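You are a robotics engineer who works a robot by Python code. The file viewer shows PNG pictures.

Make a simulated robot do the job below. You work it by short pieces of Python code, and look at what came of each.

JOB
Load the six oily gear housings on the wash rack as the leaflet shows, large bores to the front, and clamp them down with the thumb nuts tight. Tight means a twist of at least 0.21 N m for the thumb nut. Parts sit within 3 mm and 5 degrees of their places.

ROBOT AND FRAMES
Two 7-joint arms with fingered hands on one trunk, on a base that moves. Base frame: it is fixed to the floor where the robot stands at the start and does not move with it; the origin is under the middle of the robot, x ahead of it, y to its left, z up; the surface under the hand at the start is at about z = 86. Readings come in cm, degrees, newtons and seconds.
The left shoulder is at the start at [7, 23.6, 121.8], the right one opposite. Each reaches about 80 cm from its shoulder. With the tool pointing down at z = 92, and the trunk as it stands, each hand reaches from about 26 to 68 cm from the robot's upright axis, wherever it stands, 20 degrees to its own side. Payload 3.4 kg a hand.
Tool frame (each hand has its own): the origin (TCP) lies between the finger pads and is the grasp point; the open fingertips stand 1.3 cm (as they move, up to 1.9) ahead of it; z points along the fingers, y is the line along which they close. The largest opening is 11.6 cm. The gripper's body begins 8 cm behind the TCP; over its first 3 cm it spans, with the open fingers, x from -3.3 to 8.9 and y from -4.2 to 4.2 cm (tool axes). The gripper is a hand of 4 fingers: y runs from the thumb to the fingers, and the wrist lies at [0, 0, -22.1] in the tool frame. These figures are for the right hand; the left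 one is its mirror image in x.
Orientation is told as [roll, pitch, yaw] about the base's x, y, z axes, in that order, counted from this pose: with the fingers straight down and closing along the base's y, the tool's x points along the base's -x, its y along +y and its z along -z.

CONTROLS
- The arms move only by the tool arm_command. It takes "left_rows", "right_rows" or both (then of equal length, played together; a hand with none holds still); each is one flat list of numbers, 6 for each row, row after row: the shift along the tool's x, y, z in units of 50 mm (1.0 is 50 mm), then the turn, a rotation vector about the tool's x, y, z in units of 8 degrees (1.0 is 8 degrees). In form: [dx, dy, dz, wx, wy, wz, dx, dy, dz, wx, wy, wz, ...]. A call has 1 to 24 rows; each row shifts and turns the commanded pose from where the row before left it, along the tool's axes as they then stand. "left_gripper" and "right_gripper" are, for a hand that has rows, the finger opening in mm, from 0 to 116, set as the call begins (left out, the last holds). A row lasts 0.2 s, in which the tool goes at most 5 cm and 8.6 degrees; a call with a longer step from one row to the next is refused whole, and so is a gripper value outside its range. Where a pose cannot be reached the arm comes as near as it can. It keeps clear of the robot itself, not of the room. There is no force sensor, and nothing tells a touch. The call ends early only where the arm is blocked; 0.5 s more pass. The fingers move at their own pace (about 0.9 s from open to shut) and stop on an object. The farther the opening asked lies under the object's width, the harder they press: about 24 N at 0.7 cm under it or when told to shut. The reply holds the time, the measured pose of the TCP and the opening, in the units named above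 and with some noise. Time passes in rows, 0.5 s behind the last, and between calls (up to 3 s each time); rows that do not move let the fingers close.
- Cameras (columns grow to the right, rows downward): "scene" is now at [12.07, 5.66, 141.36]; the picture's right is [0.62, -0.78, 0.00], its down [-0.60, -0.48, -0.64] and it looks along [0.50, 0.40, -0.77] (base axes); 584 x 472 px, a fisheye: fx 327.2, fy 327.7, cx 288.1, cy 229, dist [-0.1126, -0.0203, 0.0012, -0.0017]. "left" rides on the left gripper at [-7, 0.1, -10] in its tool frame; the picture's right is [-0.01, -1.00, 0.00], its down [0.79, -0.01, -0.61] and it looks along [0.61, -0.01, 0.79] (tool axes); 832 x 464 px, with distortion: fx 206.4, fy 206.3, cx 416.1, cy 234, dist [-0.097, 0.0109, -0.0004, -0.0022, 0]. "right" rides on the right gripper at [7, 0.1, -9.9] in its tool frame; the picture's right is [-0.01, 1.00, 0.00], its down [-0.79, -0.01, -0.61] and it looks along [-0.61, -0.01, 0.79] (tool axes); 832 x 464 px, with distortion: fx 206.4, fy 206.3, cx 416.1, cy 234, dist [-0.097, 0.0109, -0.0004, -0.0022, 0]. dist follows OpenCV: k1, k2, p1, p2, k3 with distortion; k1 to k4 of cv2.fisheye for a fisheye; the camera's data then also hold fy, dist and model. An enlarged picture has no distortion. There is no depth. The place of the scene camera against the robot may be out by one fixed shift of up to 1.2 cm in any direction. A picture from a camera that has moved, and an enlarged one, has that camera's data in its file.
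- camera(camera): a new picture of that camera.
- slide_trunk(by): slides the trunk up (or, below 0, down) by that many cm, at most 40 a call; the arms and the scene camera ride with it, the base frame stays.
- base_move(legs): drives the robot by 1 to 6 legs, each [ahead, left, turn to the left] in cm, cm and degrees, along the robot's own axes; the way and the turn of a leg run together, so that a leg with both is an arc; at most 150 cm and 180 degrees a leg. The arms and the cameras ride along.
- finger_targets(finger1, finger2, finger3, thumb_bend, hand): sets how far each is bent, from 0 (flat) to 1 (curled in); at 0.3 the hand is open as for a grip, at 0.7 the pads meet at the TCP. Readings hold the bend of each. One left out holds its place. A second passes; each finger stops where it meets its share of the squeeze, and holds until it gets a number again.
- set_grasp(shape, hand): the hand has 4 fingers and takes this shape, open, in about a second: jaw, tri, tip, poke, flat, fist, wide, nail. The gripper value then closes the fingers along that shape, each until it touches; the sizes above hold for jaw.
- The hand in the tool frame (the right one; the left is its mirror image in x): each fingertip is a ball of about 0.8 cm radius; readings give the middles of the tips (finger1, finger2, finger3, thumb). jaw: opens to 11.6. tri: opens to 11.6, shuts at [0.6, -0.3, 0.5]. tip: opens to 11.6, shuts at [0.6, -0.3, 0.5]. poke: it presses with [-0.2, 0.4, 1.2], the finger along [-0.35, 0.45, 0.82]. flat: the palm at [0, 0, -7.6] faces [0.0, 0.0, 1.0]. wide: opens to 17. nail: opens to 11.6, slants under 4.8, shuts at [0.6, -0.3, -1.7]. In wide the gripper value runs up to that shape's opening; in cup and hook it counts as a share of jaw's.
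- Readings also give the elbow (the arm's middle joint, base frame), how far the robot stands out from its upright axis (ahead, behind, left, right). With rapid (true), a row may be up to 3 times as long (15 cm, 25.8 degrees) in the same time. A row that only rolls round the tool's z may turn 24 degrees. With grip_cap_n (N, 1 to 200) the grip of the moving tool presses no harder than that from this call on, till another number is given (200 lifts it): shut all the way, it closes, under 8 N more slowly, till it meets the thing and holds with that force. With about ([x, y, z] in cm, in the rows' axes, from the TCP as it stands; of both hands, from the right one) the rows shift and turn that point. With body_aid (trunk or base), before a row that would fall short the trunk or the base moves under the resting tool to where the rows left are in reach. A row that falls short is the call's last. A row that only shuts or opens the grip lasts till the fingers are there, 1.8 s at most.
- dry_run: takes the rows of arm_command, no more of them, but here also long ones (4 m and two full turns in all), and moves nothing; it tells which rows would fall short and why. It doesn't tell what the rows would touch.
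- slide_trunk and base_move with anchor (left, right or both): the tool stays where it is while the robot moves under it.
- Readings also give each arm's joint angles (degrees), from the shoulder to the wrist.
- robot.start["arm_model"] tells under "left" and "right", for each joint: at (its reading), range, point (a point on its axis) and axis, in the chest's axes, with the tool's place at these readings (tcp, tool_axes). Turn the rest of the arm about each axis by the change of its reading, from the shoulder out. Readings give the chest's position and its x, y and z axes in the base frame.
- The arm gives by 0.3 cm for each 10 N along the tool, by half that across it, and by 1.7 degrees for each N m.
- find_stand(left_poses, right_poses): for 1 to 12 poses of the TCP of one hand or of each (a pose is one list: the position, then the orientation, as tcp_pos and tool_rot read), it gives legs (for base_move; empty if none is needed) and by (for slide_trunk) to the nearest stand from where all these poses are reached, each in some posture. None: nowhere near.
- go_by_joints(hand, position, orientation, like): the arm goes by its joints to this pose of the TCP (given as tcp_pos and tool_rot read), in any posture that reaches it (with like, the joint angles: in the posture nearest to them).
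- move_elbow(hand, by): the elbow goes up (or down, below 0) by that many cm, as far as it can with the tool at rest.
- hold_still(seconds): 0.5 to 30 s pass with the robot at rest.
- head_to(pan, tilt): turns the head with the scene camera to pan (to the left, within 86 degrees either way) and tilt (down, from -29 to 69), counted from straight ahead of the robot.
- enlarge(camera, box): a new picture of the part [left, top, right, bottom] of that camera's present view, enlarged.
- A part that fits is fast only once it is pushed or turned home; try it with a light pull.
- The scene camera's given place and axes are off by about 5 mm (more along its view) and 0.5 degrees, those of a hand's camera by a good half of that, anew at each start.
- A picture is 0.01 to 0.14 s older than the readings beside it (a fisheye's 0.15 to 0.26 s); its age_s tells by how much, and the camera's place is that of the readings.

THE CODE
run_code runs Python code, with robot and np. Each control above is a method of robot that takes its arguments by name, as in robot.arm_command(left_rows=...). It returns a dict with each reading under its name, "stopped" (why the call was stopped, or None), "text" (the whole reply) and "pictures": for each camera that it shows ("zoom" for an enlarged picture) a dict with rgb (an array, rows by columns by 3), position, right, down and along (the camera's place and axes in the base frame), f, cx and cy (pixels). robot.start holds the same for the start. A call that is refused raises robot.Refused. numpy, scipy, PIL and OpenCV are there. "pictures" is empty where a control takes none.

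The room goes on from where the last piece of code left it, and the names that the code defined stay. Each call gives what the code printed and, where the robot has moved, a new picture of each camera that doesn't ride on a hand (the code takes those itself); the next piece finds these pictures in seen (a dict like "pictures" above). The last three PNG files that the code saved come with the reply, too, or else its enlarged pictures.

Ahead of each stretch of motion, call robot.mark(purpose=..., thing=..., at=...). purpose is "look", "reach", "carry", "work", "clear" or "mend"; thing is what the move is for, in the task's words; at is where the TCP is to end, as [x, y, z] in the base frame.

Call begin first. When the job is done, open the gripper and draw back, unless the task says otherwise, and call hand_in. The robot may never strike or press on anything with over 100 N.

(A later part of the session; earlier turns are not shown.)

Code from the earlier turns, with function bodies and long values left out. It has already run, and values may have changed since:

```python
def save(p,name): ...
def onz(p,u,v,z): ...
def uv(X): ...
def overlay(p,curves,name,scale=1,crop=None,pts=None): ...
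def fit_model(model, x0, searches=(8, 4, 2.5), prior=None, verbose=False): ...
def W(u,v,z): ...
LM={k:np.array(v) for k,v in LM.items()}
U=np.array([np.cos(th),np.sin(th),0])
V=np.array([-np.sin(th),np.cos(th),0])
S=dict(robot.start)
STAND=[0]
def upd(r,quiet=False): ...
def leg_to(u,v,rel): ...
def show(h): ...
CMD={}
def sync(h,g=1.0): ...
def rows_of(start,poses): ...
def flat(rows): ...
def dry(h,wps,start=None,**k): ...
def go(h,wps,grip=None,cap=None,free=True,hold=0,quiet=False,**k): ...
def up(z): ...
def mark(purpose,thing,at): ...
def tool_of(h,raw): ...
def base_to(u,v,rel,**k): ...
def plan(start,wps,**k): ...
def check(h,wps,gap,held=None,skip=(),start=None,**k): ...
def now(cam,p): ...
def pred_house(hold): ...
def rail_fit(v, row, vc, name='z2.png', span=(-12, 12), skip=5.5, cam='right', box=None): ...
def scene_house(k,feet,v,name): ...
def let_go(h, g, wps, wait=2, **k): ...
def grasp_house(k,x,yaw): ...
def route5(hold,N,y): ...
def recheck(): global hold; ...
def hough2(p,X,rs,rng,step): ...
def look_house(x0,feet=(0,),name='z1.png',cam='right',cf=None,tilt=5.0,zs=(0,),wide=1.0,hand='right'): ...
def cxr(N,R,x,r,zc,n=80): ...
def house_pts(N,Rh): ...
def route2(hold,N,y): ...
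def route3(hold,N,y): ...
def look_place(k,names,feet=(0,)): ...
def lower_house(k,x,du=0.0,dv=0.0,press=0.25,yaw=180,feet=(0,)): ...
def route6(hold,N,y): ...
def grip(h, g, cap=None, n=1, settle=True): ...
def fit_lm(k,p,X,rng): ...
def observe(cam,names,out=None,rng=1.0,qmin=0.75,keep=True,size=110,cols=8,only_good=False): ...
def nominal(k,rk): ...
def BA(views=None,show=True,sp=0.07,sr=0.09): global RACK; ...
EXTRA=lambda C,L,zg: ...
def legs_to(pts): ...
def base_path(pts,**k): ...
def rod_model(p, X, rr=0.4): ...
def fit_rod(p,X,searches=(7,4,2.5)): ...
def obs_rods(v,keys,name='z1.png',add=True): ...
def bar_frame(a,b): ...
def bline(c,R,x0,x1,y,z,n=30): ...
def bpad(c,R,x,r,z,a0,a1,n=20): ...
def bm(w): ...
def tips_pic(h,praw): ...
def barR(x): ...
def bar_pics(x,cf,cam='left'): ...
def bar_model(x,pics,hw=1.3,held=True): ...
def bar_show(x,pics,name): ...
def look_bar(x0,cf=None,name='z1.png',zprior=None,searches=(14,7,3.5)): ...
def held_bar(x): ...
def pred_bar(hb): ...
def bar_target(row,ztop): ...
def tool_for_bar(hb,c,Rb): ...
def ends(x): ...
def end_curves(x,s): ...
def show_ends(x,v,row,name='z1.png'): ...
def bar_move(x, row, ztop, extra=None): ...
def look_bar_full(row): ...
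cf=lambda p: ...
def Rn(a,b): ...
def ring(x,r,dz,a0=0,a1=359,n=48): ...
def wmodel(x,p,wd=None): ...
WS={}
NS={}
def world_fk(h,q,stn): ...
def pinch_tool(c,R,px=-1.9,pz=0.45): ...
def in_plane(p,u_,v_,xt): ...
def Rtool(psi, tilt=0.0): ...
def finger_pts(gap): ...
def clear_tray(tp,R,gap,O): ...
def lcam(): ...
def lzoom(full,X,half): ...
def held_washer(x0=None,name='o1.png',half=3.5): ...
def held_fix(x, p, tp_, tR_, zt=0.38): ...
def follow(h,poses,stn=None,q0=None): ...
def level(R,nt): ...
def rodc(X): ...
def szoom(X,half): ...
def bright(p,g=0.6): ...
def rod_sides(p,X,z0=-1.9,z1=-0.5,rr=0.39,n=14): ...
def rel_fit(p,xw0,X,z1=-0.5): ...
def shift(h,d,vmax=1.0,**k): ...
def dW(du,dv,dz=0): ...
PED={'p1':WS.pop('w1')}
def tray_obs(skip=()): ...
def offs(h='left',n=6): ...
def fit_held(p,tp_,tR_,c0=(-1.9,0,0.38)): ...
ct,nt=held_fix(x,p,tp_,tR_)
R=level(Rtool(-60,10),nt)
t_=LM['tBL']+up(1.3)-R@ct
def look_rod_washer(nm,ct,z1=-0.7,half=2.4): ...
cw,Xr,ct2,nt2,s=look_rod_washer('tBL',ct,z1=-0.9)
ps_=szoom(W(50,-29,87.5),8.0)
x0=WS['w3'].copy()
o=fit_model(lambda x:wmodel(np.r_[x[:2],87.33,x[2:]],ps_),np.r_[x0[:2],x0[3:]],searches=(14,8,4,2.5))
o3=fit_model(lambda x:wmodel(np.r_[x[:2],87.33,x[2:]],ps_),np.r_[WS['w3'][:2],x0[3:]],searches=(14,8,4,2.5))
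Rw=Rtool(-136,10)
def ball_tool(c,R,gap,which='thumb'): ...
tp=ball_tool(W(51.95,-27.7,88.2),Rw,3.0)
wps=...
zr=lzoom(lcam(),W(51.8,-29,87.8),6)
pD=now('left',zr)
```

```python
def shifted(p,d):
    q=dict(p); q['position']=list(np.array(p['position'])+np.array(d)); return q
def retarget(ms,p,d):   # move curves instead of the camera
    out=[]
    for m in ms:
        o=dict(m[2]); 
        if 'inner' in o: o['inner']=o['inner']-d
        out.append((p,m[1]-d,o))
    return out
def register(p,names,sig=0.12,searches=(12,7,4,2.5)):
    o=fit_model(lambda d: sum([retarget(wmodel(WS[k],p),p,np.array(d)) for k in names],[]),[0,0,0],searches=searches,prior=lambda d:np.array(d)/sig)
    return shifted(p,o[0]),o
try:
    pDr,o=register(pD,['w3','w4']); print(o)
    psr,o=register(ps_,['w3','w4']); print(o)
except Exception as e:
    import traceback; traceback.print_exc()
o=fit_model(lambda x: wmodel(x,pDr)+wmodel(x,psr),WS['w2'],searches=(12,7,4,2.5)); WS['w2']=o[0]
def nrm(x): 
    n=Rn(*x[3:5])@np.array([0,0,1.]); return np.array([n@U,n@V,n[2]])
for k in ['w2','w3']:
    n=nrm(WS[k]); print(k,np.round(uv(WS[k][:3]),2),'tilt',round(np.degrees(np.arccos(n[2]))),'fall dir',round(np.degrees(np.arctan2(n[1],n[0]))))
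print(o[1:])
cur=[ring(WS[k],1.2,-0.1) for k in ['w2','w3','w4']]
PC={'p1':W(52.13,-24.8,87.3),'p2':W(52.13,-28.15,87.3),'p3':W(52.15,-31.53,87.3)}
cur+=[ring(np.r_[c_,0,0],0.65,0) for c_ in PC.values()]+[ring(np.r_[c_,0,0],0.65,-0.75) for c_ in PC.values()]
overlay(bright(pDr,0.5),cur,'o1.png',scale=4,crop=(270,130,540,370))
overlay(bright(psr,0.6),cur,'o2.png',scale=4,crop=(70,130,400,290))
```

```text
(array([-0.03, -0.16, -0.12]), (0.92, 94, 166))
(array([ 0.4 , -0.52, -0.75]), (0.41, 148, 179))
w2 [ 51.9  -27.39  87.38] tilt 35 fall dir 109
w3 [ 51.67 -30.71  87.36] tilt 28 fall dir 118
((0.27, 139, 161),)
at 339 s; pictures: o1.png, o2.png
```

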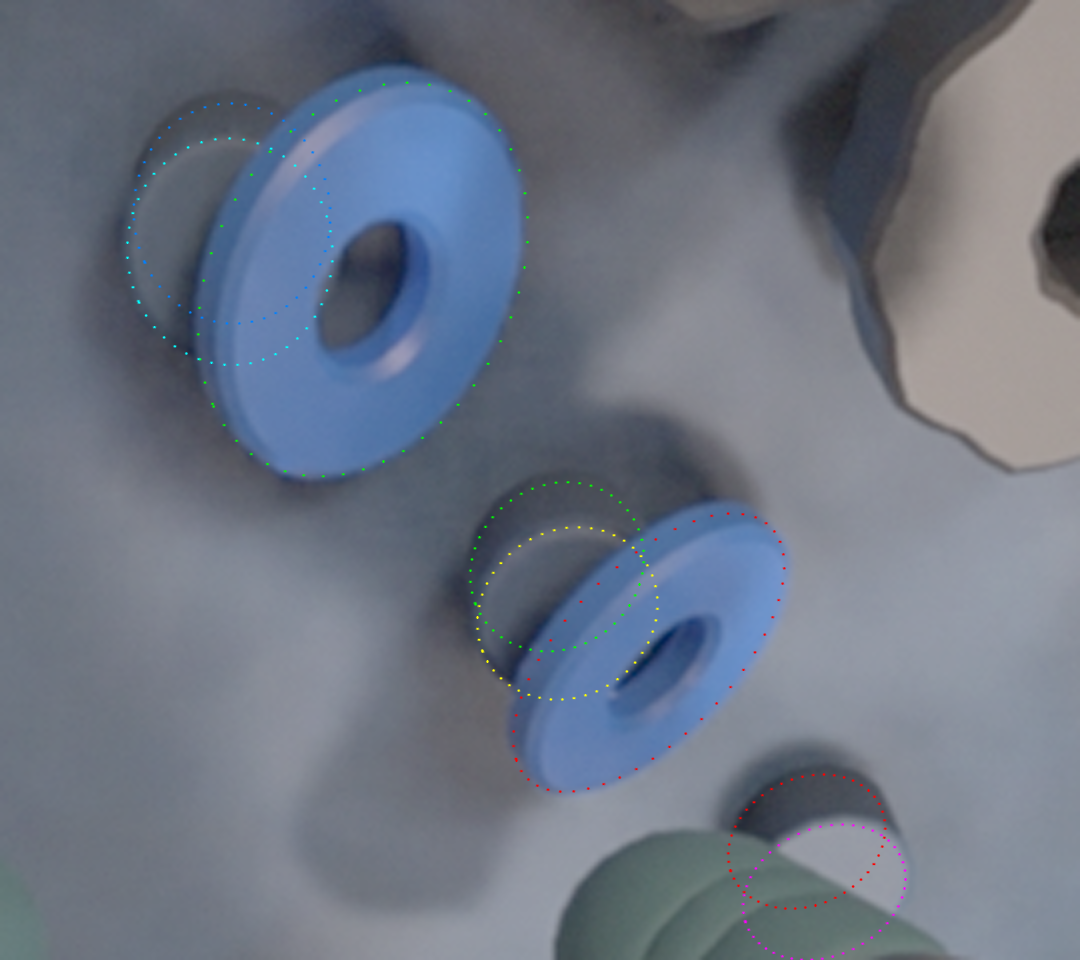

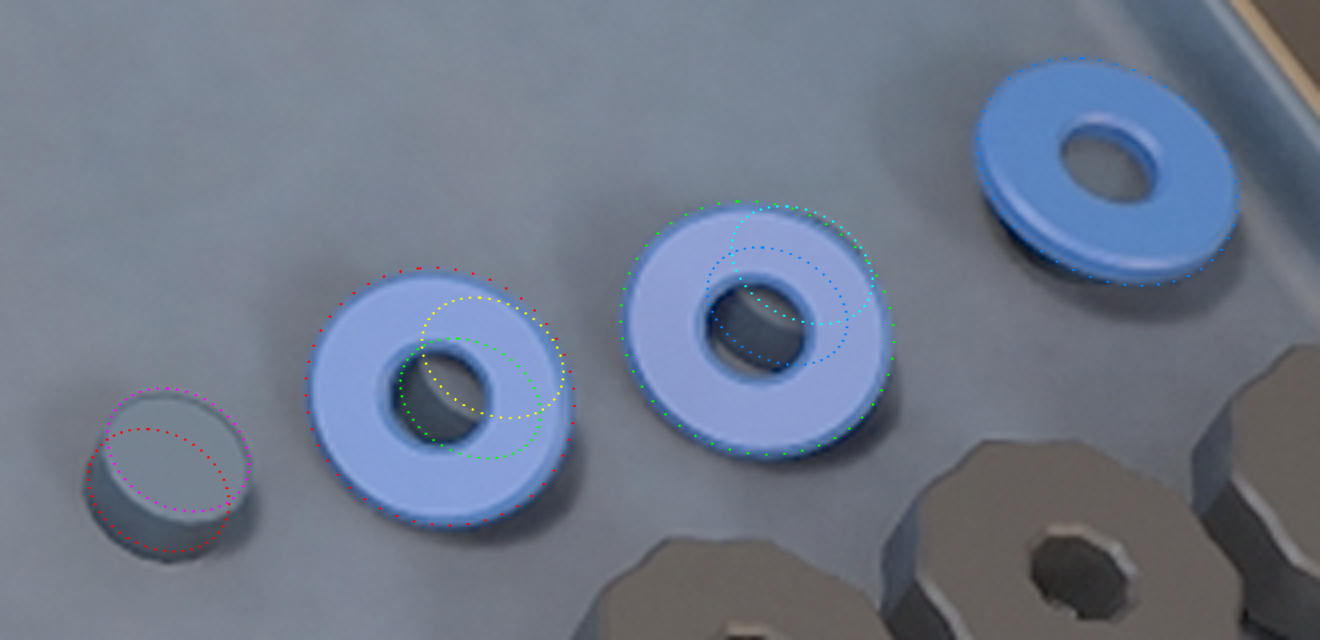

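```python
PC={'p1':W(52.05,-24.8,87.3),'p2':W(52.1,-28.15,87.3),'p3':W(52.1,-31.53,87.3)}
print(S['left_fingertips'])
def reseat_path(k,pk,d0):
    n=Rn(*WS[k][3:5])@np.array([0,0,1.]); f=np.r_[n[:2],0]; f/=np.linalg.norm(f)
    f2=WS[k][:3]-PC[pk]; f2[2]=0; f2/=np.linalg.norm(f2); f=(f+f2)/np.linalg.norm(f+f2)
    c=np.r_[PC[pk][:2],0]
    pts=[(d0+0.75,89.25),(d0-0.2,88.15),(-0.38,88.15),(-0.38,89.3)]
    return [ball_tool(c+d*f+up(z_),Rw,3.0) for d,z_ in pts]
P3=reseat_path('w3','p3',0.35)
print(np.round([uv(q) for q in P3],2))
def lin(a,b,step):
    n=max(1,int(np.ceil(np.linalg.norm(b-a)/step-1e-6))); return [a+(b-a)*(i+1)/n for i in range(n)]
def run_poses(h,poses,**kw):
    rows=rows_of(CMD[h],poses)
    r=robot.arm_command(**{h+'_rows':flat(rows)},**kw); upd(r)
    if r['stopped'] or 'short' in r['text']: print('!!',r['text'][:400]); sync(h); raise RuntimeError('short')
    CMD[h]=poses[-1]
    return r
def reseat(P):
    ps=plan(CMD['left'],[(P[0],Rw,2.0)])
    pts=lin(P[0],P[1],0.35)+lin(P[1],P[2],0.2)+[P[2]]+lin(P[2],P[3],0.6)
    run_poses('left',ps+[(q,Rw) for q in pts]); show('left')
mark('mend','blue washer',P3[2])
reseat(P3)
zr=lzoom(lcam(),W(52,-30.5,87.8),5); pE=now('left',zr)
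overlay(bright(pE),[ring(WS[k],1.2,-0.1) for k in ['w2','w4']]+[ring(np.r_[PC['p3'][:2],87.55,0,0],1.2,-0.1)],'o1.png',scale=1.6)
```

```text
[[-1.94, 2.26, 0.55], [1.83, 2.33, 0.4], [1.89, -2.26, 0.44], [-1.89, -2.3, 0.53]]
[[ 54.47 -30.97  90.07]
 [ 54.91 -31.81  88.97]
 [ 55.16 -32.28  88.97]
 [ 55.16 -32.28  90.12]]
left t 342.6 uvz [ 55.22 -32.37  90.14] rot rel [   0.2   10.  -135.8] gap 2.99 q [  78   15  -89   61 -104   91 -117] elbow [ 58.9  -5.1 116.3] stand [ 18.57  11.09 -61.4  121.96]
at 343 s; pictures: scene, o1.png
```

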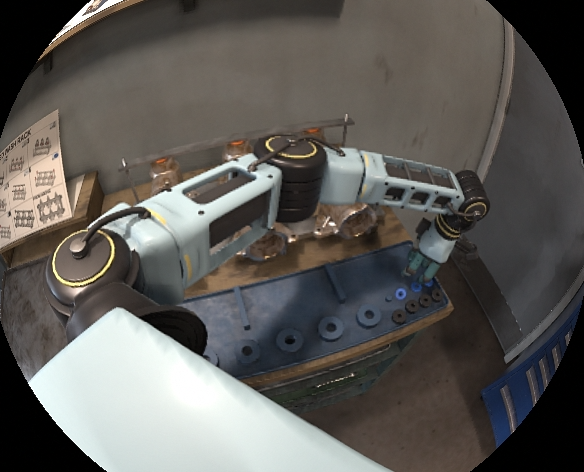

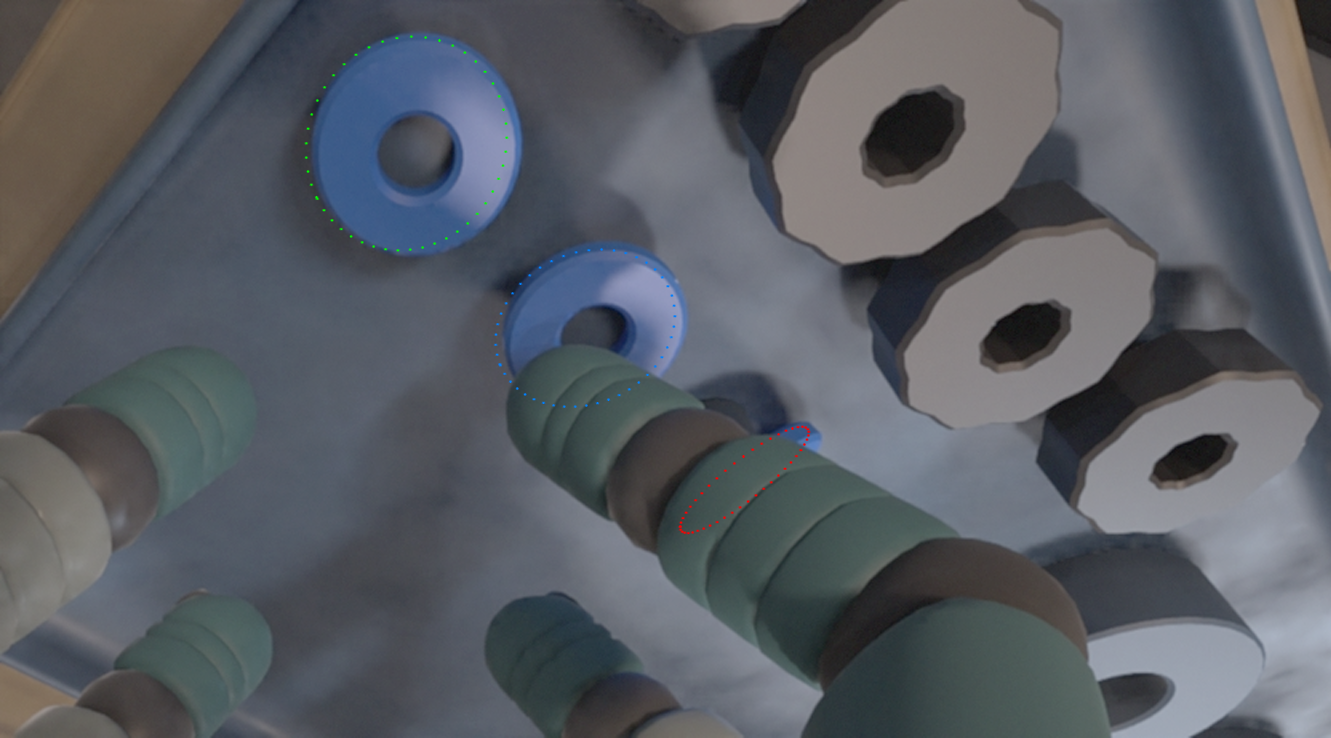

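```python
WS['w3']=np.r_[PC['p3'][:2],87.55,0,0]
P2=reseat_path('w2','p2',0.22)
mark('mend','blue washer',P2[2])
tpw=pinch_tool(np.r_[PC['p2'][:2],87.48],Rw,pz=0.5)
ps=plan(CMD['left'],[(P2[0],Rw,2.0)])
pts=lin(P2[0],P2[1],0.35)+lin(P2[1],P2[2],0.2)+[P2[2]]+lin(P2[2],P2[3],0.6)
ps=ps+[(q,Rw) for q in pts]
ps+=plan(ps[-1],[(tpw+up(1.9),Rw,1.5)])
print(len(ps))
run_poses('left',ps); show('left')
zr=lzoom(lcam(),W(52,-29.5,87.8),5.5); pF=now('left',zr)
WS['w2']=np.r_[PC['p2'][:2],87.55,0,0]
def fit_flat(p,c,z_=87.55,searches=(14,8,4,2.5)):
    o=fit_model(lambda a:wmodel(np.r_[a[0],a[1],z_,0,0],p),c[:2],searches=searches)
    return np.r_[o[0],z_,0,0],o[1]
for k in ['w2','w3','w4']:
    x,e=fit_flat(pF,WS[k]); print(k,np.round(uv(x[:3]),2),e); WS[k]=x
tp_,tR_=tool_of('left',zr); print('w2 in tool',np.round(tR_.T@(WS['w2'][:3]-tp_),2), 'meas-cmd',np.round(tp_-CMD['left'][0],2))
overlay(bright(pF),[ring(WS[k],1.2,-0.1) for k in ['w2','w3','w4']]+[ring(WS[k],0.45,0) for k in ['w2','w3','w4']],'o1.png',scale=1.6)
```

```text
16
left t 346.4 uvz [ 53.5  -26.89  90.22] rot rel [   0.2   10.  -135.8] gap 3.11 q [  77   26  -90   83 -104   93 -106] elbow [ 62.9  -1.7 116.3] stand [ 18.57  11.09 -61.4  121.96]
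w2 [ 51.83 -28.03  87.55] (0.82, 48, 88)
w3 [ 51.9  -31.49  87.55] (0.67, 59, 88)
w4 [ 52.01 -34.88  87.55] (0.66, 45, 69)
w2 in tool [-2.38 -0.28  2.25] meas-cmd [ 0.03  0.05 -0.03]
at 346 s; pictures: scene, o1.png
```

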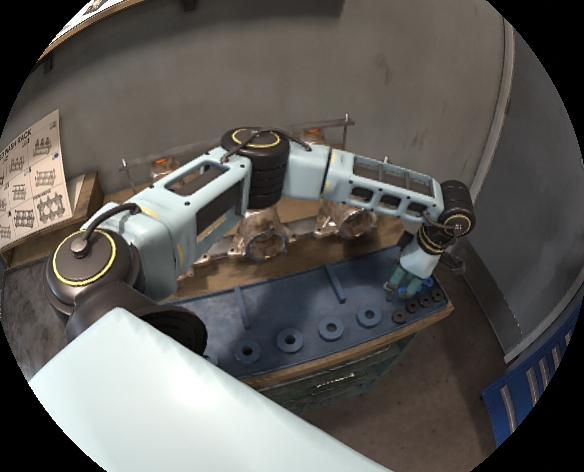

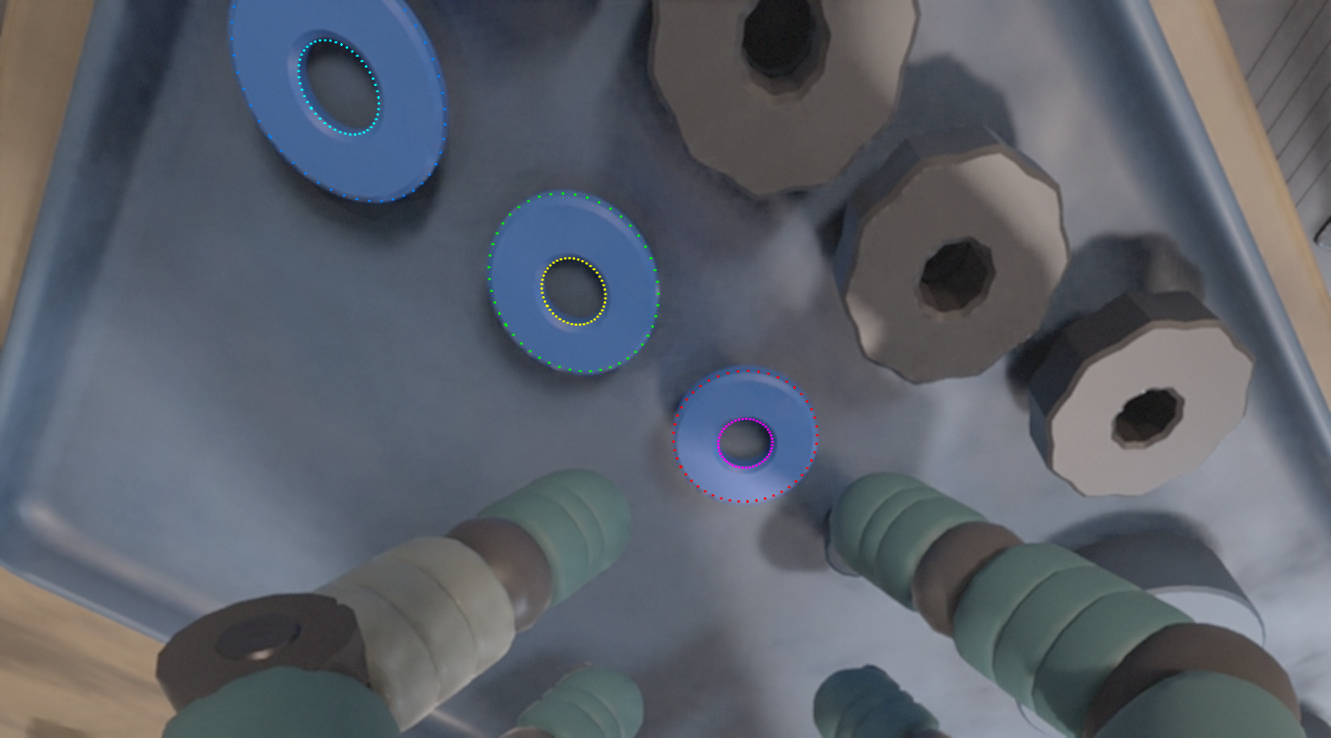

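```python
def rel_move(h,ct_now,ct_goal,vmax=1.2):
    p_,R_=CMD[h]; d=R_@(np.array(ct_now)-np.array(ct_goal))
    return go(h,[(p_+d,R_,vmax)])
def balls(p,tp_,tR_,idx=(0,3)):
    ft=np.array(S['left_fingertips']); out=[]
    for i in idx:
        c_=tp_+tR_@ft[i]; d=c_-np.array(p['position']); d/=np.linalg.norm(d)
        a=np.cross(d,[0,0,1.]); a/=np.linalg.norm(a); b=np.cross(d,a)
        out.append(np.array([c_+0.8*(np.cos(t)*a+np.sin(t)*b) for t in np.linspace(0,2*np.pi,40)]))
    return out
def look_flat(k,half=3.6):
    zr=lzoom(lcam(),WS[k][:3],half); p=now('left',zr); tp_,tR_=tool_of('left',zr)
    x,e=fit_flat(p,WS[k]); ct=tR_.T@(x[:3]-tp_)
    o=fit_model(lambda x:wmodel(x,p),x,searches=(4,2.5))
    print(k,np.round(uv(x[:3]),2),e,'in tool',np.round(ct,2),'free fit',np.round(tR_.T@(o[0][:3]-tp_),2),np.round(o[0][3:],1),o[1])
    overlay(bright(p),[ring(x,1.2,-0.1),ring(x,0.45,0)]+balls(p,tp_,tR_),'o1.png',scale=1.4)
    return ct
mark('mend','blue washer',pinch_tool(WS['w2'][:3]-up(0.07),Rw,pz=0.5))
rel_move('left',tR_.T@(WS['w2'][:3]-tp_),[-1.85,0,0.42])
ct=look_flat('w2'); print(S['left_fingertips'])
```

```text
NOTE ["left joints allow a turn about the tool's z of: [60.0, -290.0]"]
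2 rows; meas-cmd uvz [ 0.05  0.04 -0.15] rot [-0.   -0.14  0.18]
left t 347.3 uvz [ 53.1  -26.81  88.16] rot rel [   0.1   10.1 -135.8] gap 3.11 q [  75   25  -91   81 -105   91 -106] elbow [ 62.7  -1.8 115.4] stand [ 18.57  11.09 -61.4  121.96]
w2 [ 52.07 -27.97  87.55] (1.1, 36, 74) in tool [-1.8  -0.03  0.51] free fit [-1.9  -0.02  0.28] [ 1.8 -0.9] (0.37, 70, 88)
[[-1.94, 2.26, 0.55], [1.83, 2.33, 0.4], [1.89, -2.26, 0.44], [-2.0, -2.31, 0.41]]
at 347 s; pictures: scene, o1.png
```

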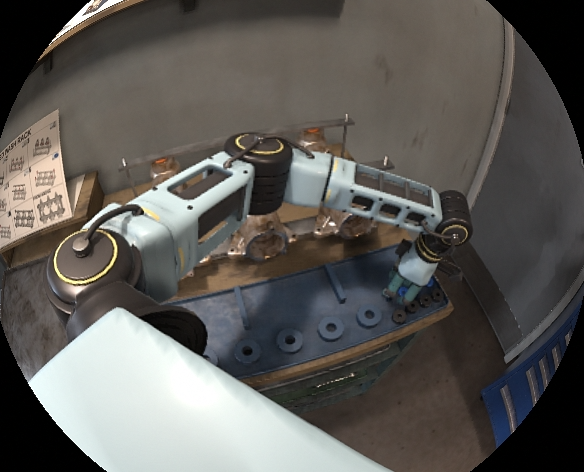

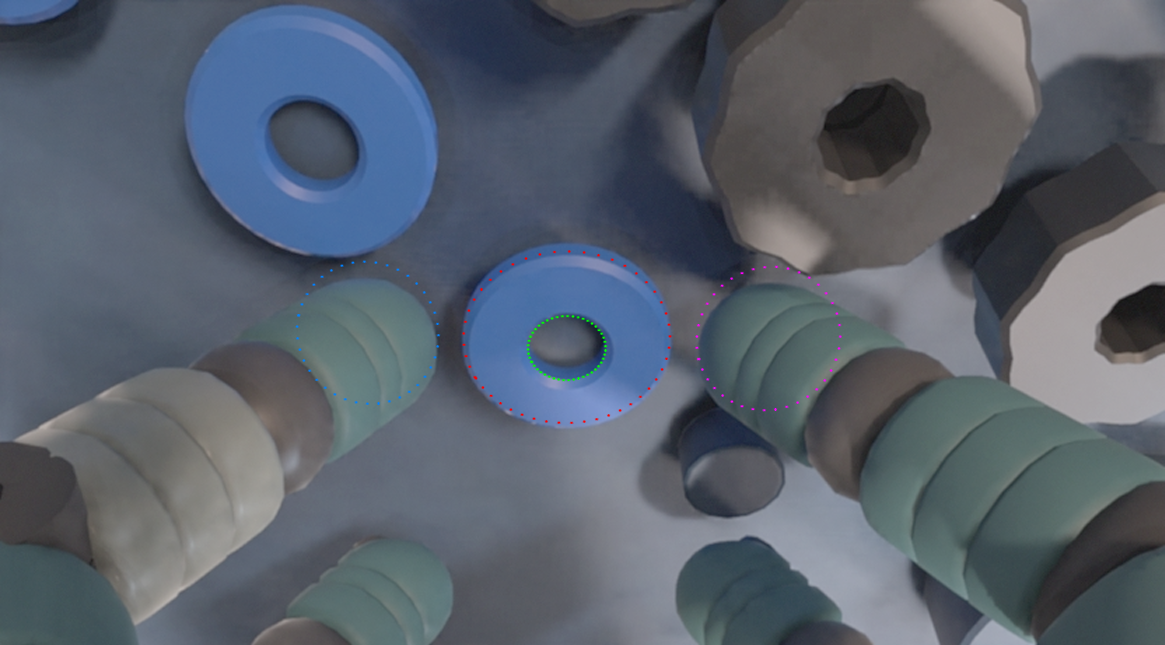

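```python
p_,R_=CMD['left']
pn=p_+R_@np.array([-0.09,0,0])
run_poses('left',[(pn,R_)]*2,left_gripper=0,grip_cap_n=5)
print(S['time'],S['left_finger_gap'],S['left_fingertips'])
grip('left',0,cap=5,n=1) if False else None
zr=lzoom(lcam(),WS['w2'][:3],3.6); save(bright(now('left',zr)),'o2.png')
```

```text
348.6 1.72 [[-1.82, 2.05, 0.42], [1.9, 1.05, 0.42], [1.91, -0.72, 0.51], [-1.89, -1.99, 0.43]]
at 349 s; pictures: scene, o2.png
```

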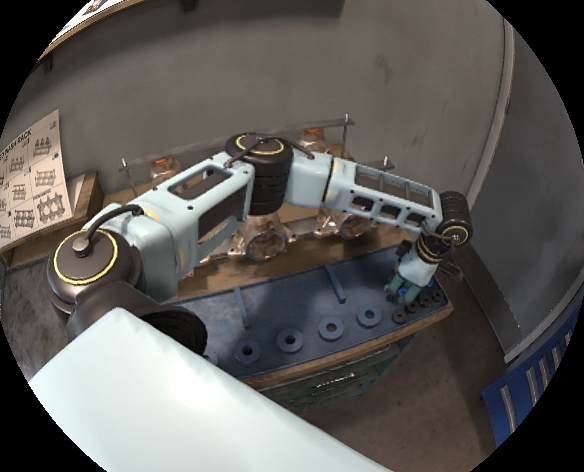

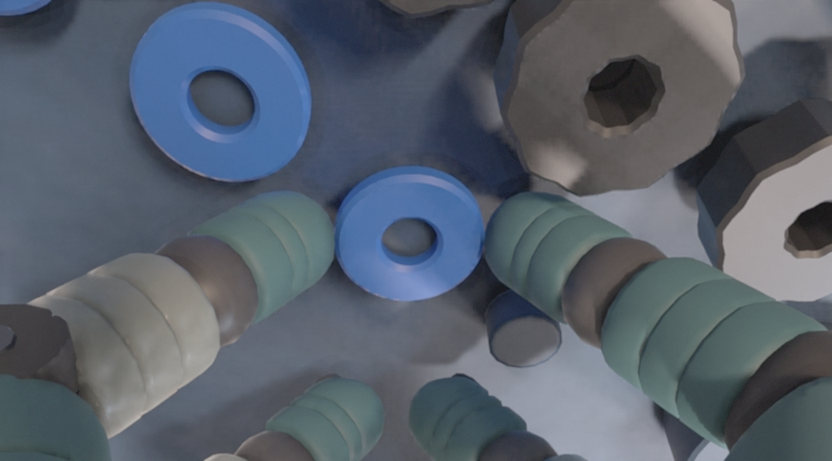

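```python
p_,R_=CMD['left']
run_poses('left',[(p_,R_)]*2)
print(S['time'],S['left_finger_gap'],S['left_fingertips'])
zr=lzoom(lcam(),WS['w2'][:3],3.6); save(bright(now('left',zr)),'o2.png')
```

```text
349.6 1.3 [[-1.89, 1.83, 0.42], [1.88, 0.62, 0.46], [1.94, -0.54, 0.34], [-1.91, -1.71, 0.38]]
at 350 s; pictures: scene, o2.png
```

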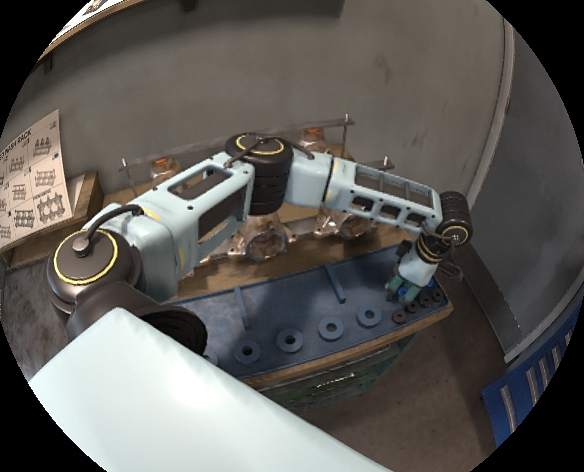

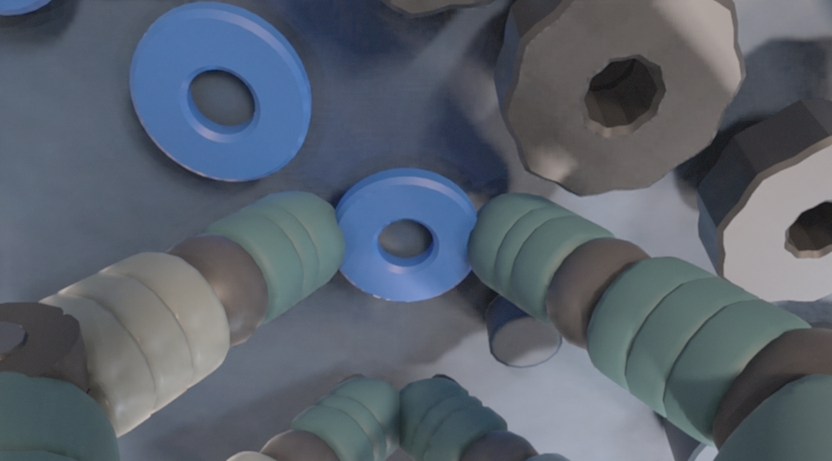

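```python
mark('carry','blue washer',LM['tBL']+up(1))
shift('left',up(2.4),0.8)
def look_held(name='o1.png',c0=(-1.85,0,0.38)):
    raw,p,x,tp_,tR_=held_washer()
    o=fit_held(p,tp_,tR_,c0); x=o[0]
    ct,nt=held_fix(x,p,tp_,tR_)
    print(np.round(x[3:],1),o[1:], 'in tool',np.round(tR_.T@(x[:3]-tp_),2),np.round(ct,2),np.round(nt,2),S['left_fingertips'])
    overlay(bright(p),[m[1] for m in wmodel(x,p)],name,scale=1.3)
    return ct,nt
ct,nt=look_held()
```

```text
NOTE ["left joints allow a turn about the tool's z of: [60.0, -290.0]"]
4 rows; meas-cmd uvz [ 0.12 -0.07  0.02] rot [-0.14 -0.14  0.17]
left t 350.9 uvz [ 53.1  -26.98  90.72] rot rel [   0.2   10.  -135.8] gap 1.3 q [  77   25  -89   83 -104   93 -106] elbow [ 62.9  -1.8 116.1] stand [ 18.57  11.09 -61.4  121.96]
[ 2.3 -0.9] ((0.23, 59, 76),) in tool [-1.86 -0.01  0.23] [-1.78 -0.01  0.38] [ 0.13  0.02 -0.99] [[-1.89, 1.83, 0.42], [1.88, 0.62, 0.46], [1.94, -0.54, 0.34], [-1.91, -1.71, 0.38]]
at 351 s; pictures: scene, o1.png
```

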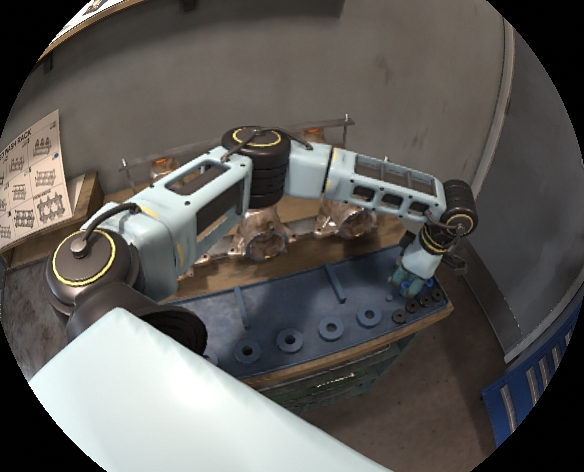

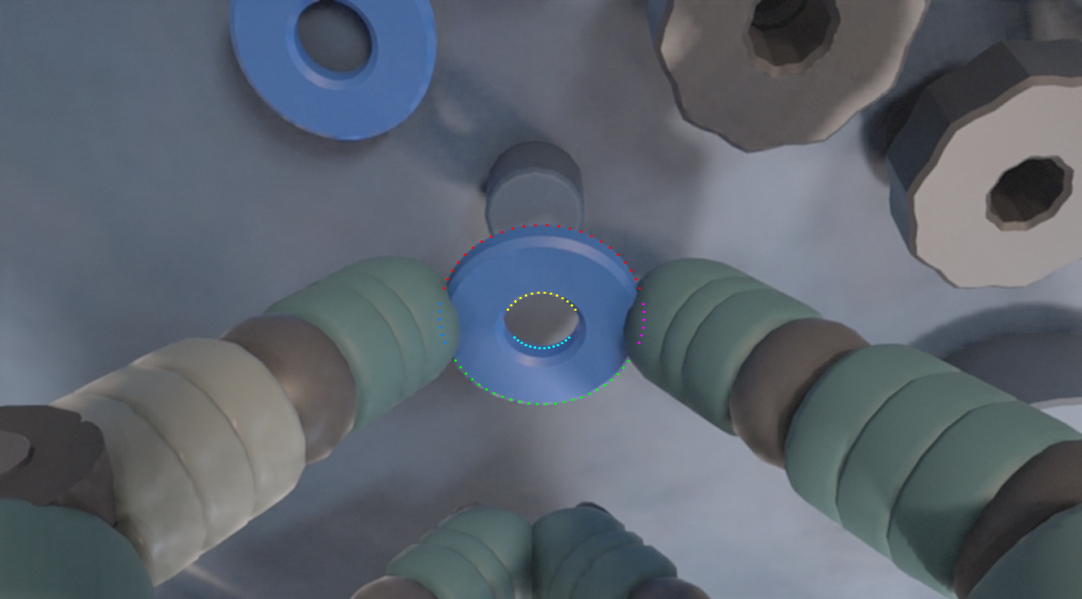

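```python
PED['p2']=WS.pop('w2')
R=level(Rtool(-60,10),nt); t_=LM['tBL']+up(1.25)-R@ct-dW(0,0.12)
wps=[(W(56,-22,100),Rtool(-122,10)),(W(68,-2,108),Rtool(-85,9)),(t_+up(0.9)+dW(-2.5,-2.5),R),(t_,R,2.0)]
mark('carry','blue washer',LM['tBL']-up(0.8)-R@ct)
go('left',wps,acc=1.2)
print(S['left_fingertips'])
cw,Xr,ct2,nt2,s=look_rod_washer('tBL',ct,z1=-0.9)
```

```text
NOTE ["left joints allow a turn about the tool's z of: [40.0, -300.0]"]
20 rows; meas-cmd uvz [0.12 0.07 0.01] rot [-0.12  0.05  0.04]
left t 356.2 uvz [ 92.37  25.95 107.18] rot rel [  1.    7.5 -59.8] gap 1.29 q [  70  105  -64   66  -94  104 -128] elbow [ 64.6  32.5 124.4] stand [ 18.57  11.09 -61.4  121.74]
[[-1.89, 1.83, 0.42], [1.88, 0.62, 0.46], [1.94, -0.54, 0.34], [-1.91, -1.71, 0.38]]
washer [ 93.3   24.5  106.61] [-0.2  0.8] (0.38, 51, 72) tool [-1.73  0.07  0.27] fixed [ 93.26  24.56 106.51]
rod [ 93.12  24.52 105.31] (array([-0.02,  0.41]), (0.13, 13, 16)) lateral 0.14 along -0.04
at 356 s; pictures: scene, o1.png
```

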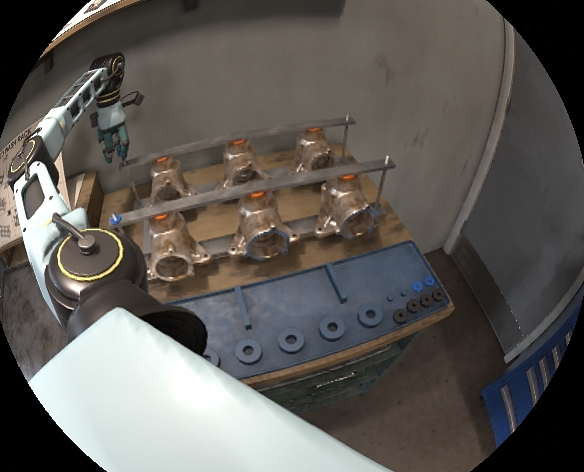

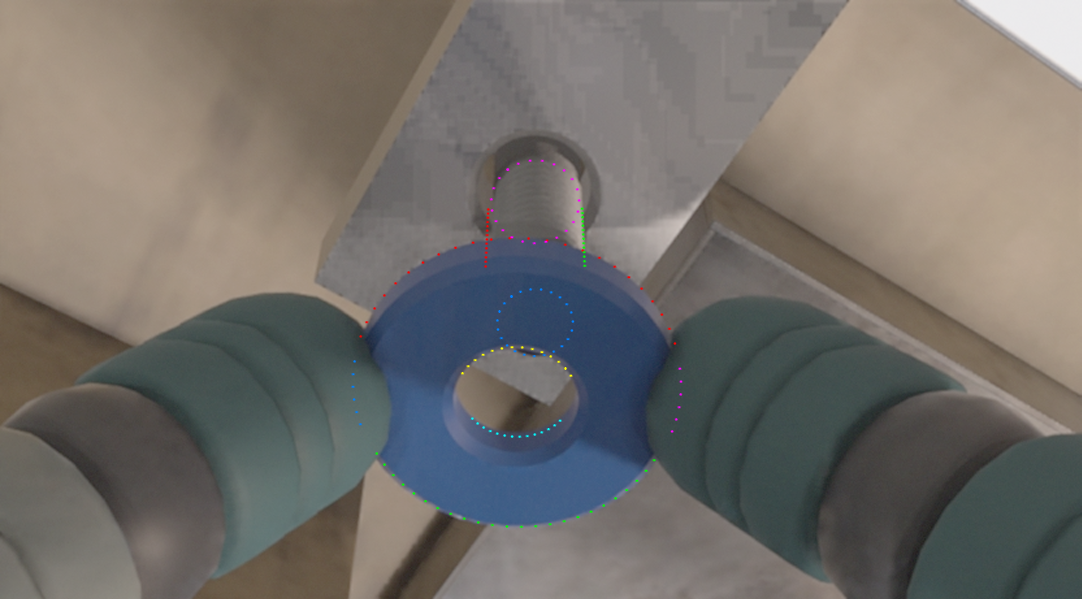

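```python
p_,R_=CMD['left']; a=p_+dW(-0.16,-0.01,-0.6); b=a+up(-1.5)
run_poses('left',[(q,R_) for q in lin(p_,a,0.35)+lin(a,b,0.3)]); show('left')
zr=lzoom(lcam(),LM['tBL']-up(0.8),2.6); save(bright(now('left',zr),0.5),'o1.png'); print(S['left_fingertips'])
```

```text
left t 358.2 uvz [ 92.16  25.84 104.94] rot rel [  1.    7.5 -59.7] gap 1.28 q [  69  106  -68   68  -91  100 -126] elbow [ 64.6  32.9 124.8] stand [ 18.57  11.09 -61.4  121.74]
[[-1.89, 1.83, 0.42], [1.88, 0.62, 0.46], [1.94, -0.54, 0.34], [-1.91, -1.71, 0.38]]
at 358 s; pictures: scene, o1.png
```

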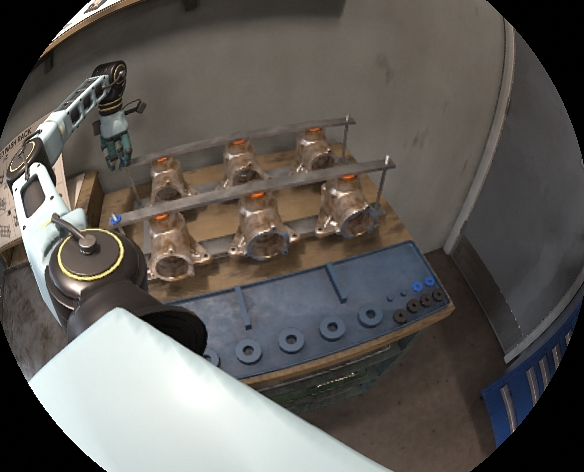

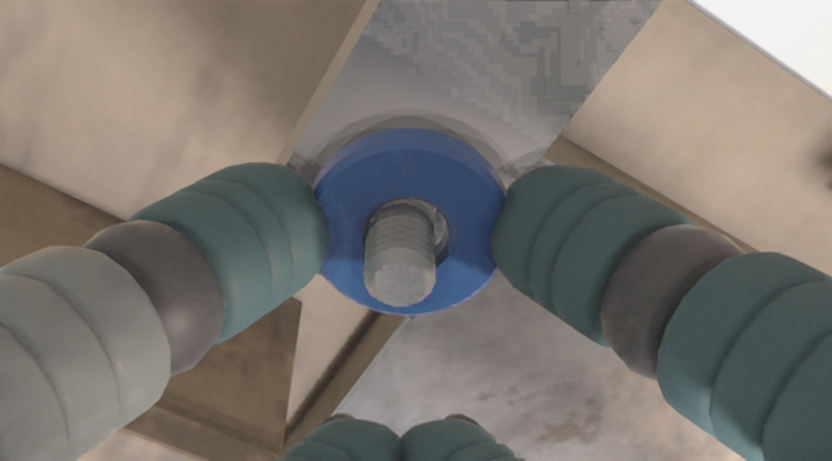

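```python
r=robot.camera(camera='scene'); upd(r); sf=now('scene',r['pictures']['scene'])
for px_ in [(483,388),(500,420),(560,335),(440,252),(505,362)]:
    print(px_,[np.round(uv(onz(sf,*px_,z_)),0)[:2].tolist() for z_ in (0,30,60)])
r=robot.camera(camera='right'); upd(r); save(r['pictures']['right'],'o2.png')
for zc in (122,128):
    stn=np.array([18.0,-18.0,-61.4,zc])
    q=np.array(S['left_joint angles'])
    seq=[('cur',CMD['left'][0]+dW(-0.5,-29,3),Rtool(-60,8)),('mid',W(70,-20,108),Rtool(-95,10)),('w3up',W(54,-30,100),Rtool(-130,10)),('w3',pinch_tool(WS['w3'][:3],Rtool(-135,10)),Rtool(-135,10)),('w4',pinch_tool(WS['w4'][:3],Rtool(-135,10)),Rtool(-135,10)),
         ('up',W(56,-30,103),Rtool(-130,10)),('FR',pinch_tool(LM['tFR'],Rtool(-120,10)),Rtool(-120,10)),('BR',pinch_tool(LM['tBR'],Rtool(-100,10)),Rtool(-100,10)),('BRv',LM['tBR'],Rtool(-100,0)),('FRv',LM['tFR'],Rtool(-100,0)),('up',W(56,-30,103),Rtool(-100,0)),('n4',NS['n4'],Rtool(-90,0)),('n3',NS['n3'],Rtool(-90,0)),('n2',NS['n2'],Rtool(-90,0))]
    prev=None
    for nm,p_,R_ in seq:
        ps=[(p_,R_)] if prev is None else plan(prev,[(p_,R_)])
        Q=follow('left',ps,stn,q); q=Q[-1,:7]; prev=(p_,R_)
        print(zc,nm,np.round(Q[-1],1),'maxerr',round(Q[:,7:].max(),2),'j6max',round(Q[:,5].max()))
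```

```text
(483, 388) [[15.0, -98.0], [18.0, -76.0], [21.0, -55.0]]
(500, 420) [[-16.0, -102.0], [-6.0, -80.0], [3.0, -57.0]]
(560, 335) [[-5.0, -191.0], [2.0, -150.0], [9.0, -108.0]]
(440, 252) [[107.0, -116.0], [90.0, -91.0], [73.0, -65.0]]
(505, 362) [[19.0, -120.0], [21.0, -94.0], [23.0, -68.0]]
122 cur [  69.6  102.5  -60.9   62.   -95.6  106.5 -129.2    0. ] maxerr 0.0 j6max 107
122 mid [  74.8  109.3  -62.2  127.   -80.2  107.4 -104.5    0. ] maxerr 0.0 j6max 107
122 w3up [ 73.   75.6 -73.5 144.  -91.6 103.7 -90.7   0.8] maxerr 0.8 j6max 107
122 w3 [  60.3   72.   -88.9  140.6 -117.4   90.1  -92.7    0. ] maxerr 0.8 j6max 102
122 w4 [  62.    65.4  -87.5  134.2 -115.    91.8  -93.2    0. ] maxerr 0.0 j6max 92
122 up [ 78.   79.9 -71.  143.8 -86.2 105.8 -95.    0. ] maxerr 0.0 j6max 106
122 FR [  79.9   86.5  -69.3  110.8  -92.5  108.4 -125.5    0. ] maxerr 0.0 j6max 108
122 BR [  88.3   62.4  -72.    45.6 -110.9  106.6 -148.8    0. ] maxerr 0.0 j6max 109
122 BRv [  85.    65.7  -68.1   48.4 -103.2  101.6 -147.6    0. ] maxerr 0.0 j6max 106
122 FRv [  78.    90.1  -68.5  111.2  -86.4   98.9 -107.2    0. ] maxerr 0.0 j6max 102
122 up [ 78.8  89.8 -71.1 144.  -82.8  94.9 -74.1   0.7] maxerr 0.69 j6max 98
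122 n4 [  63.3   64.6  -90.6  139.2 -116.2   82.7  -42.3    0. ] maxerr 1.03 j6max 94
122 n3 [  61.    70.4  -91.5  144.  -118.5   81.6  -42.7    0.6] maxerr 0.56 j6max 82
122 n2 [  54.2   73.8  -88.   144.  -119.6   80.6  -46.     2.6] maxerr 2.62 j6max 81
128 cur [  68.3  104.   -72.9   64.6  -88.5   95.1 -127.5    0. ] maxerr 0.0 j6max 95
128 mid [  70.5  110.8  -70.8  129.1  -86.5   96.2 -104.3    0. ] maxerr 0.0 j6max 96
128 w3up [  63.7   76.   -79.1  144.  -105.5   96.5  -90.7    0.1] maxerr 0.19 j6max 96
128 w3 [  51.7   67.9  -91.2  133.  -127.    84.2  -93.     0. ] maxerr 0.0 j6max 95
128 w4 [  53.7   61.9  -89.5  127.2 -124.    86.   -94.1    0. ] maxerr 0.0 j6max 86
128 up [ 67.5  80.  -75.2 143.7 -99.   98.6 -95.4   0. ] maxerr 0.0 j6max 99
128 FR [  71.3   87.6  -71.3  112.   -96.3   98.6 -124.8    0. ] maxerr 0.0 j6max 99
128 BR [  79.7   63.7  -71.7   47.6 -107.8   99.3 -146.7    0. ] maxerr 0.0 j6max 100
128 BRv [  76.2   66.8  -68.1   50.  -100.    93.7 -146.7    0. ] maxerr 0.0 j6max 98
128 FRv [  68.8   91.1  -70.3  112.2  -90.1   88.6 -107.4    0. ] maxerr 0.0 j6max 94
128 up [ 67.1  89.8 -74.7 144.  -95.3  86.  -74.2   0.7] maxerr 0.71 j6max 88
128 n4 [  51.8   61.4  -90.   132.  -126.4   78.1  -44.1    0. ] maxerr 0.64 j6max 85
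128 n3 [  49.7   67.5  -91.9  137.7 -130.    76.3  -43.2    0. ] maxerr 0.0 j6max 78
128 n2 [  47.1   73.5  -94.3  142.2 -134.7   73.6  -42.7    0. ] maxerr 0.0 j6max 76
at 358 s; pictures: o2.png
```

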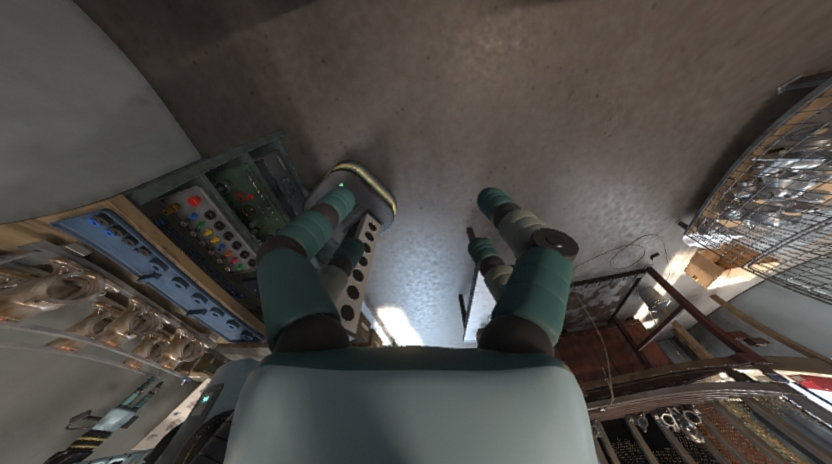

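```python
for vB in (-15.0,-14.0):
    stn=np.array([18.5,vB,-61.4,121.8])
    q=np.array(S['left_joint angles'])
    seq=[('cur',CMD['left'][0]+dW(0,vB-11.09,3),Rtool(-60,8)),('mid',W(70,-20,108),Rtool(-95,10)),('w3up',W(57,-30,100),Rtool(-130,10)),('w3',pinch_tool(WS['w3'][:3],Rtool(-135,10)),Rtool(-135,10)),('w4',pinch_tool(WS['w4'][:3],Rtool(-135,10)),Rtool(-135,10)),
         ('up',W(60,-33,103),Rtool(-130,10)),('FR',pinch_tool(LM['tFR'],Rtool(-120,10)),Rtool(-120,10)),('BR',pinch_tool(LM['tBR'],Rtool(-100,10)),Rtool(-100,10)),('BRv',LM['tBR']+up(2),Rtool(-100,0)),('BRv',LM['tBR']-up(1),Rtool(-100,0)),('FRv',LM['tFR'],Rtool(-100,0)),('up',W(60,-33,103),Rtool(-100,0)),('n4',NS['n4'],Rtool(-90,0)),('n3',NS['n3'],Rtool(-90,0))]
    prev=None
    for nm,p_,R_ in seq:
        ps=[(p_,R_)] if prev is None else plan(prev,[(p_,R_)])
        Q=follow('left',ps,stn,q); q=Q[-1,:7]; prev=(p_,R_)
        print(vB,nm,np.round(Q[-1],1),'maxerr',round(Q[:,7:].max(),2),'j4max',round(Q[:,3].max()),'j6max',round(Q[:,5].max()))
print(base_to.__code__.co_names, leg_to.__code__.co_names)
```

```text
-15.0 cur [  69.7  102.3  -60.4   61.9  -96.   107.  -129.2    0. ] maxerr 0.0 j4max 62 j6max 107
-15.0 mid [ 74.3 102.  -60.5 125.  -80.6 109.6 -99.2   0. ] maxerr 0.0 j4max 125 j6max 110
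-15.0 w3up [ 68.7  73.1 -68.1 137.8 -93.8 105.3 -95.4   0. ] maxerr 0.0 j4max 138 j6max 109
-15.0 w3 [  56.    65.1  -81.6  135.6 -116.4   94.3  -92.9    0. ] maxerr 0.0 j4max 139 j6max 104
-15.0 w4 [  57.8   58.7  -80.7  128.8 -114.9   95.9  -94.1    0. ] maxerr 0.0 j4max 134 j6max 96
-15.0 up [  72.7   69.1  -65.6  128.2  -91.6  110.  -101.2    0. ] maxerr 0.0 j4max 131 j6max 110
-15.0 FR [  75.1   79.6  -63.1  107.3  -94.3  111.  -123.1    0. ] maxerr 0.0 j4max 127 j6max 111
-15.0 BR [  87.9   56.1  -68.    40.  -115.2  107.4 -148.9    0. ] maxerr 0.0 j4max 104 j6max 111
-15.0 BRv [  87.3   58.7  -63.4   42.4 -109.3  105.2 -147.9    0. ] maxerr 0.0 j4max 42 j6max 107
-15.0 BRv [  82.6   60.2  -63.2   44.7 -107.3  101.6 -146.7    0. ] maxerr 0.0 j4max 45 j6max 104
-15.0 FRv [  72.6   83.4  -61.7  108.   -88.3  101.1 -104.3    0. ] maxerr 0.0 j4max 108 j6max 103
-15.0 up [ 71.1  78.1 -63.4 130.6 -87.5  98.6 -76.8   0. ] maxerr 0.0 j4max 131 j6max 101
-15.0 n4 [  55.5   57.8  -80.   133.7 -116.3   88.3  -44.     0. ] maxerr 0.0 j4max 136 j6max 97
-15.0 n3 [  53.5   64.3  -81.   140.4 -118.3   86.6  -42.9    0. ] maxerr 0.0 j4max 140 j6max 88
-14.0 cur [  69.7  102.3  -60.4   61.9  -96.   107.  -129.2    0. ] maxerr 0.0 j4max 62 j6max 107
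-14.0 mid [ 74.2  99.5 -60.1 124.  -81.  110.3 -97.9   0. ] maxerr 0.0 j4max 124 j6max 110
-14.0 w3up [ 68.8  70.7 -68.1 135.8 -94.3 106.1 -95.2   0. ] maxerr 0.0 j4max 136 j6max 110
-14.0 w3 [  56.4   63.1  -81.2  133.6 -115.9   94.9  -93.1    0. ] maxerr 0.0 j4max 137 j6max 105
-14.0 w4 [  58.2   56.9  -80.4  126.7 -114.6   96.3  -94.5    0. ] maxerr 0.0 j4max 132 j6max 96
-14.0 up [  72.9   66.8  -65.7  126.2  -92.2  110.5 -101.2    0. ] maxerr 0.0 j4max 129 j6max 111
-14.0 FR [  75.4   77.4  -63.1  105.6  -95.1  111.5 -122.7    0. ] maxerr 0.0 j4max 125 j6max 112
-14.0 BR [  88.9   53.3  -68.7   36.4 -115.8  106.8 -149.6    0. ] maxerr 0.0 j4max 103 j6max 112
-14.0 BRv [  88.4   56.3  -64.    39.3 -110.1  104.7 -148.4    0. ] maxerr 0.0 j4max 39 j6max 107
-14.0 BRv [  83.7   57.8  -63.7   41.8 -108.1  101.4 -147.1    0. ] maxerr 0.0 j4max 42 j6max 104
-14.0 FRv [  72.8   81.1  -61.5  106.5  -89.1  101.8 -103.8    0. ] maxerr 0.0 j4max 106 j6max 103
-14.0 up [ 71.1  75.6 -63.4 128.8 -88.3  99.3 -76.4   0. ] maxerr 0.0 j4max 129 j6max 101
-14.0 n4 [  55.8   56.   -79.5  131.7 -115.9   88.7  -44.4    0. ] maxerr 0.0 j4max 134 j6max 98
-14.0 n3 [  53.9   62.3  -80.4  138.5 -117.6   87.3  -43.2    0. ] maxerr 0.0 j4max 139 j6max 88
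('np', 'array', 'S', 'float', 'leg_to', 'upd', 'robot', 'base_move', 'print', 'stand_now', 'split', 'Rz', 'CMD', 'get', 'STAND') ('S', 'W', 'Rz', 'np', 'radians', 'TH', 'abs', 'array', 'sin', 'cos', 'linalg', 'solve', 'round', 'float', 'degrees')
at 358 s; pictures: none, as the robot has not moved
```

```python
p0,R0_=CMD['left']
mark('clear','blue washer',p0+up(3.0))
let_go('left',30,[(p0+up(3.0),R0_)],wait=3)
zr=lzoom(lcam(),LM['tBL']-up(1.5),3.2); save(bright(now('left',zr),0.5),'o2.png')
Rw=Rtool(-134,10)
tp=pinch_tool(WS['w3'][:3]-up(0.07),Rw,pz=0.5)
mark('reach','blue washer',tp)
wps=[(W(69,7,108),Rtool(-90,9)),(W(56,-2.4,101.5),Rtool(-120,10))]
check('left',wps,3.0); r=dry('left',wps)
go('left',wps)
base_to(18.5,-15.5,-61.4)
show('left'); print(STAND, np.round(uv(CMD['left'][0]),2))
```

```text
left t 360.5 uvz [ 92.08  25.79 107.98] rot rel [  1.    7.5 -59.7] gap 2.97 q [  69  105  -61   66  -94  105 -127] elbow [ 64.8  32.1 124.8] stand [ 18.57  11.09 -61.4  121.74]
13 rows; near: {'rodBL': (1.5, [90, 24, 108]), 'H3': (2.6, [61, 1, 104]), 'wallshelf': (3.5, [92, 26, 108]), 'riser': (2.6, [92, 26, 108])}
dry: every row is in reach
left fingertips at the last pose, as now bent (base frame): [[55.3, 15.1, 100.7], [55.9, 18.9, 101.2], [51.3, 19.6, 101.2], [50.7, 15.9, 100.6]]
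NOTE ["left joints allow a turn about the tool's z of: [90.0, -250.0]"]
13 rows; meas-cmd uvz [-0.04 -0.02 -0.16] rot [-0.31  0.06  0.18]
left t 364.3 uvz [ 55.96  -2.42 101.34] rot rel [   0.1    9.7 -119.8] gap 2.96 q [ 64  75 -60 142 -90 107 -83] elbow [ 69.9  20.4 119.2] stand [ 18.57  11.09 -61.4  122.1 ]
leg [23.31, -12.79, 0.0] -> [ 18.48 -15.51 -61.5  122.03] []
left t 366.6 uvz [ 55.88 -28.74 101.19] rot rel [   0.1    9.8 -119.8] gap 2.96 q [ 64  75 -60 142 -90 107 -83] elbow [ 69.6  -5.9 119.2] stand [ 18.48 -15.51 -61.5  122.03]
[8] [ 55.89 -29.06 101.5 ]
at 367 s; pictures: scene, o2.png
```

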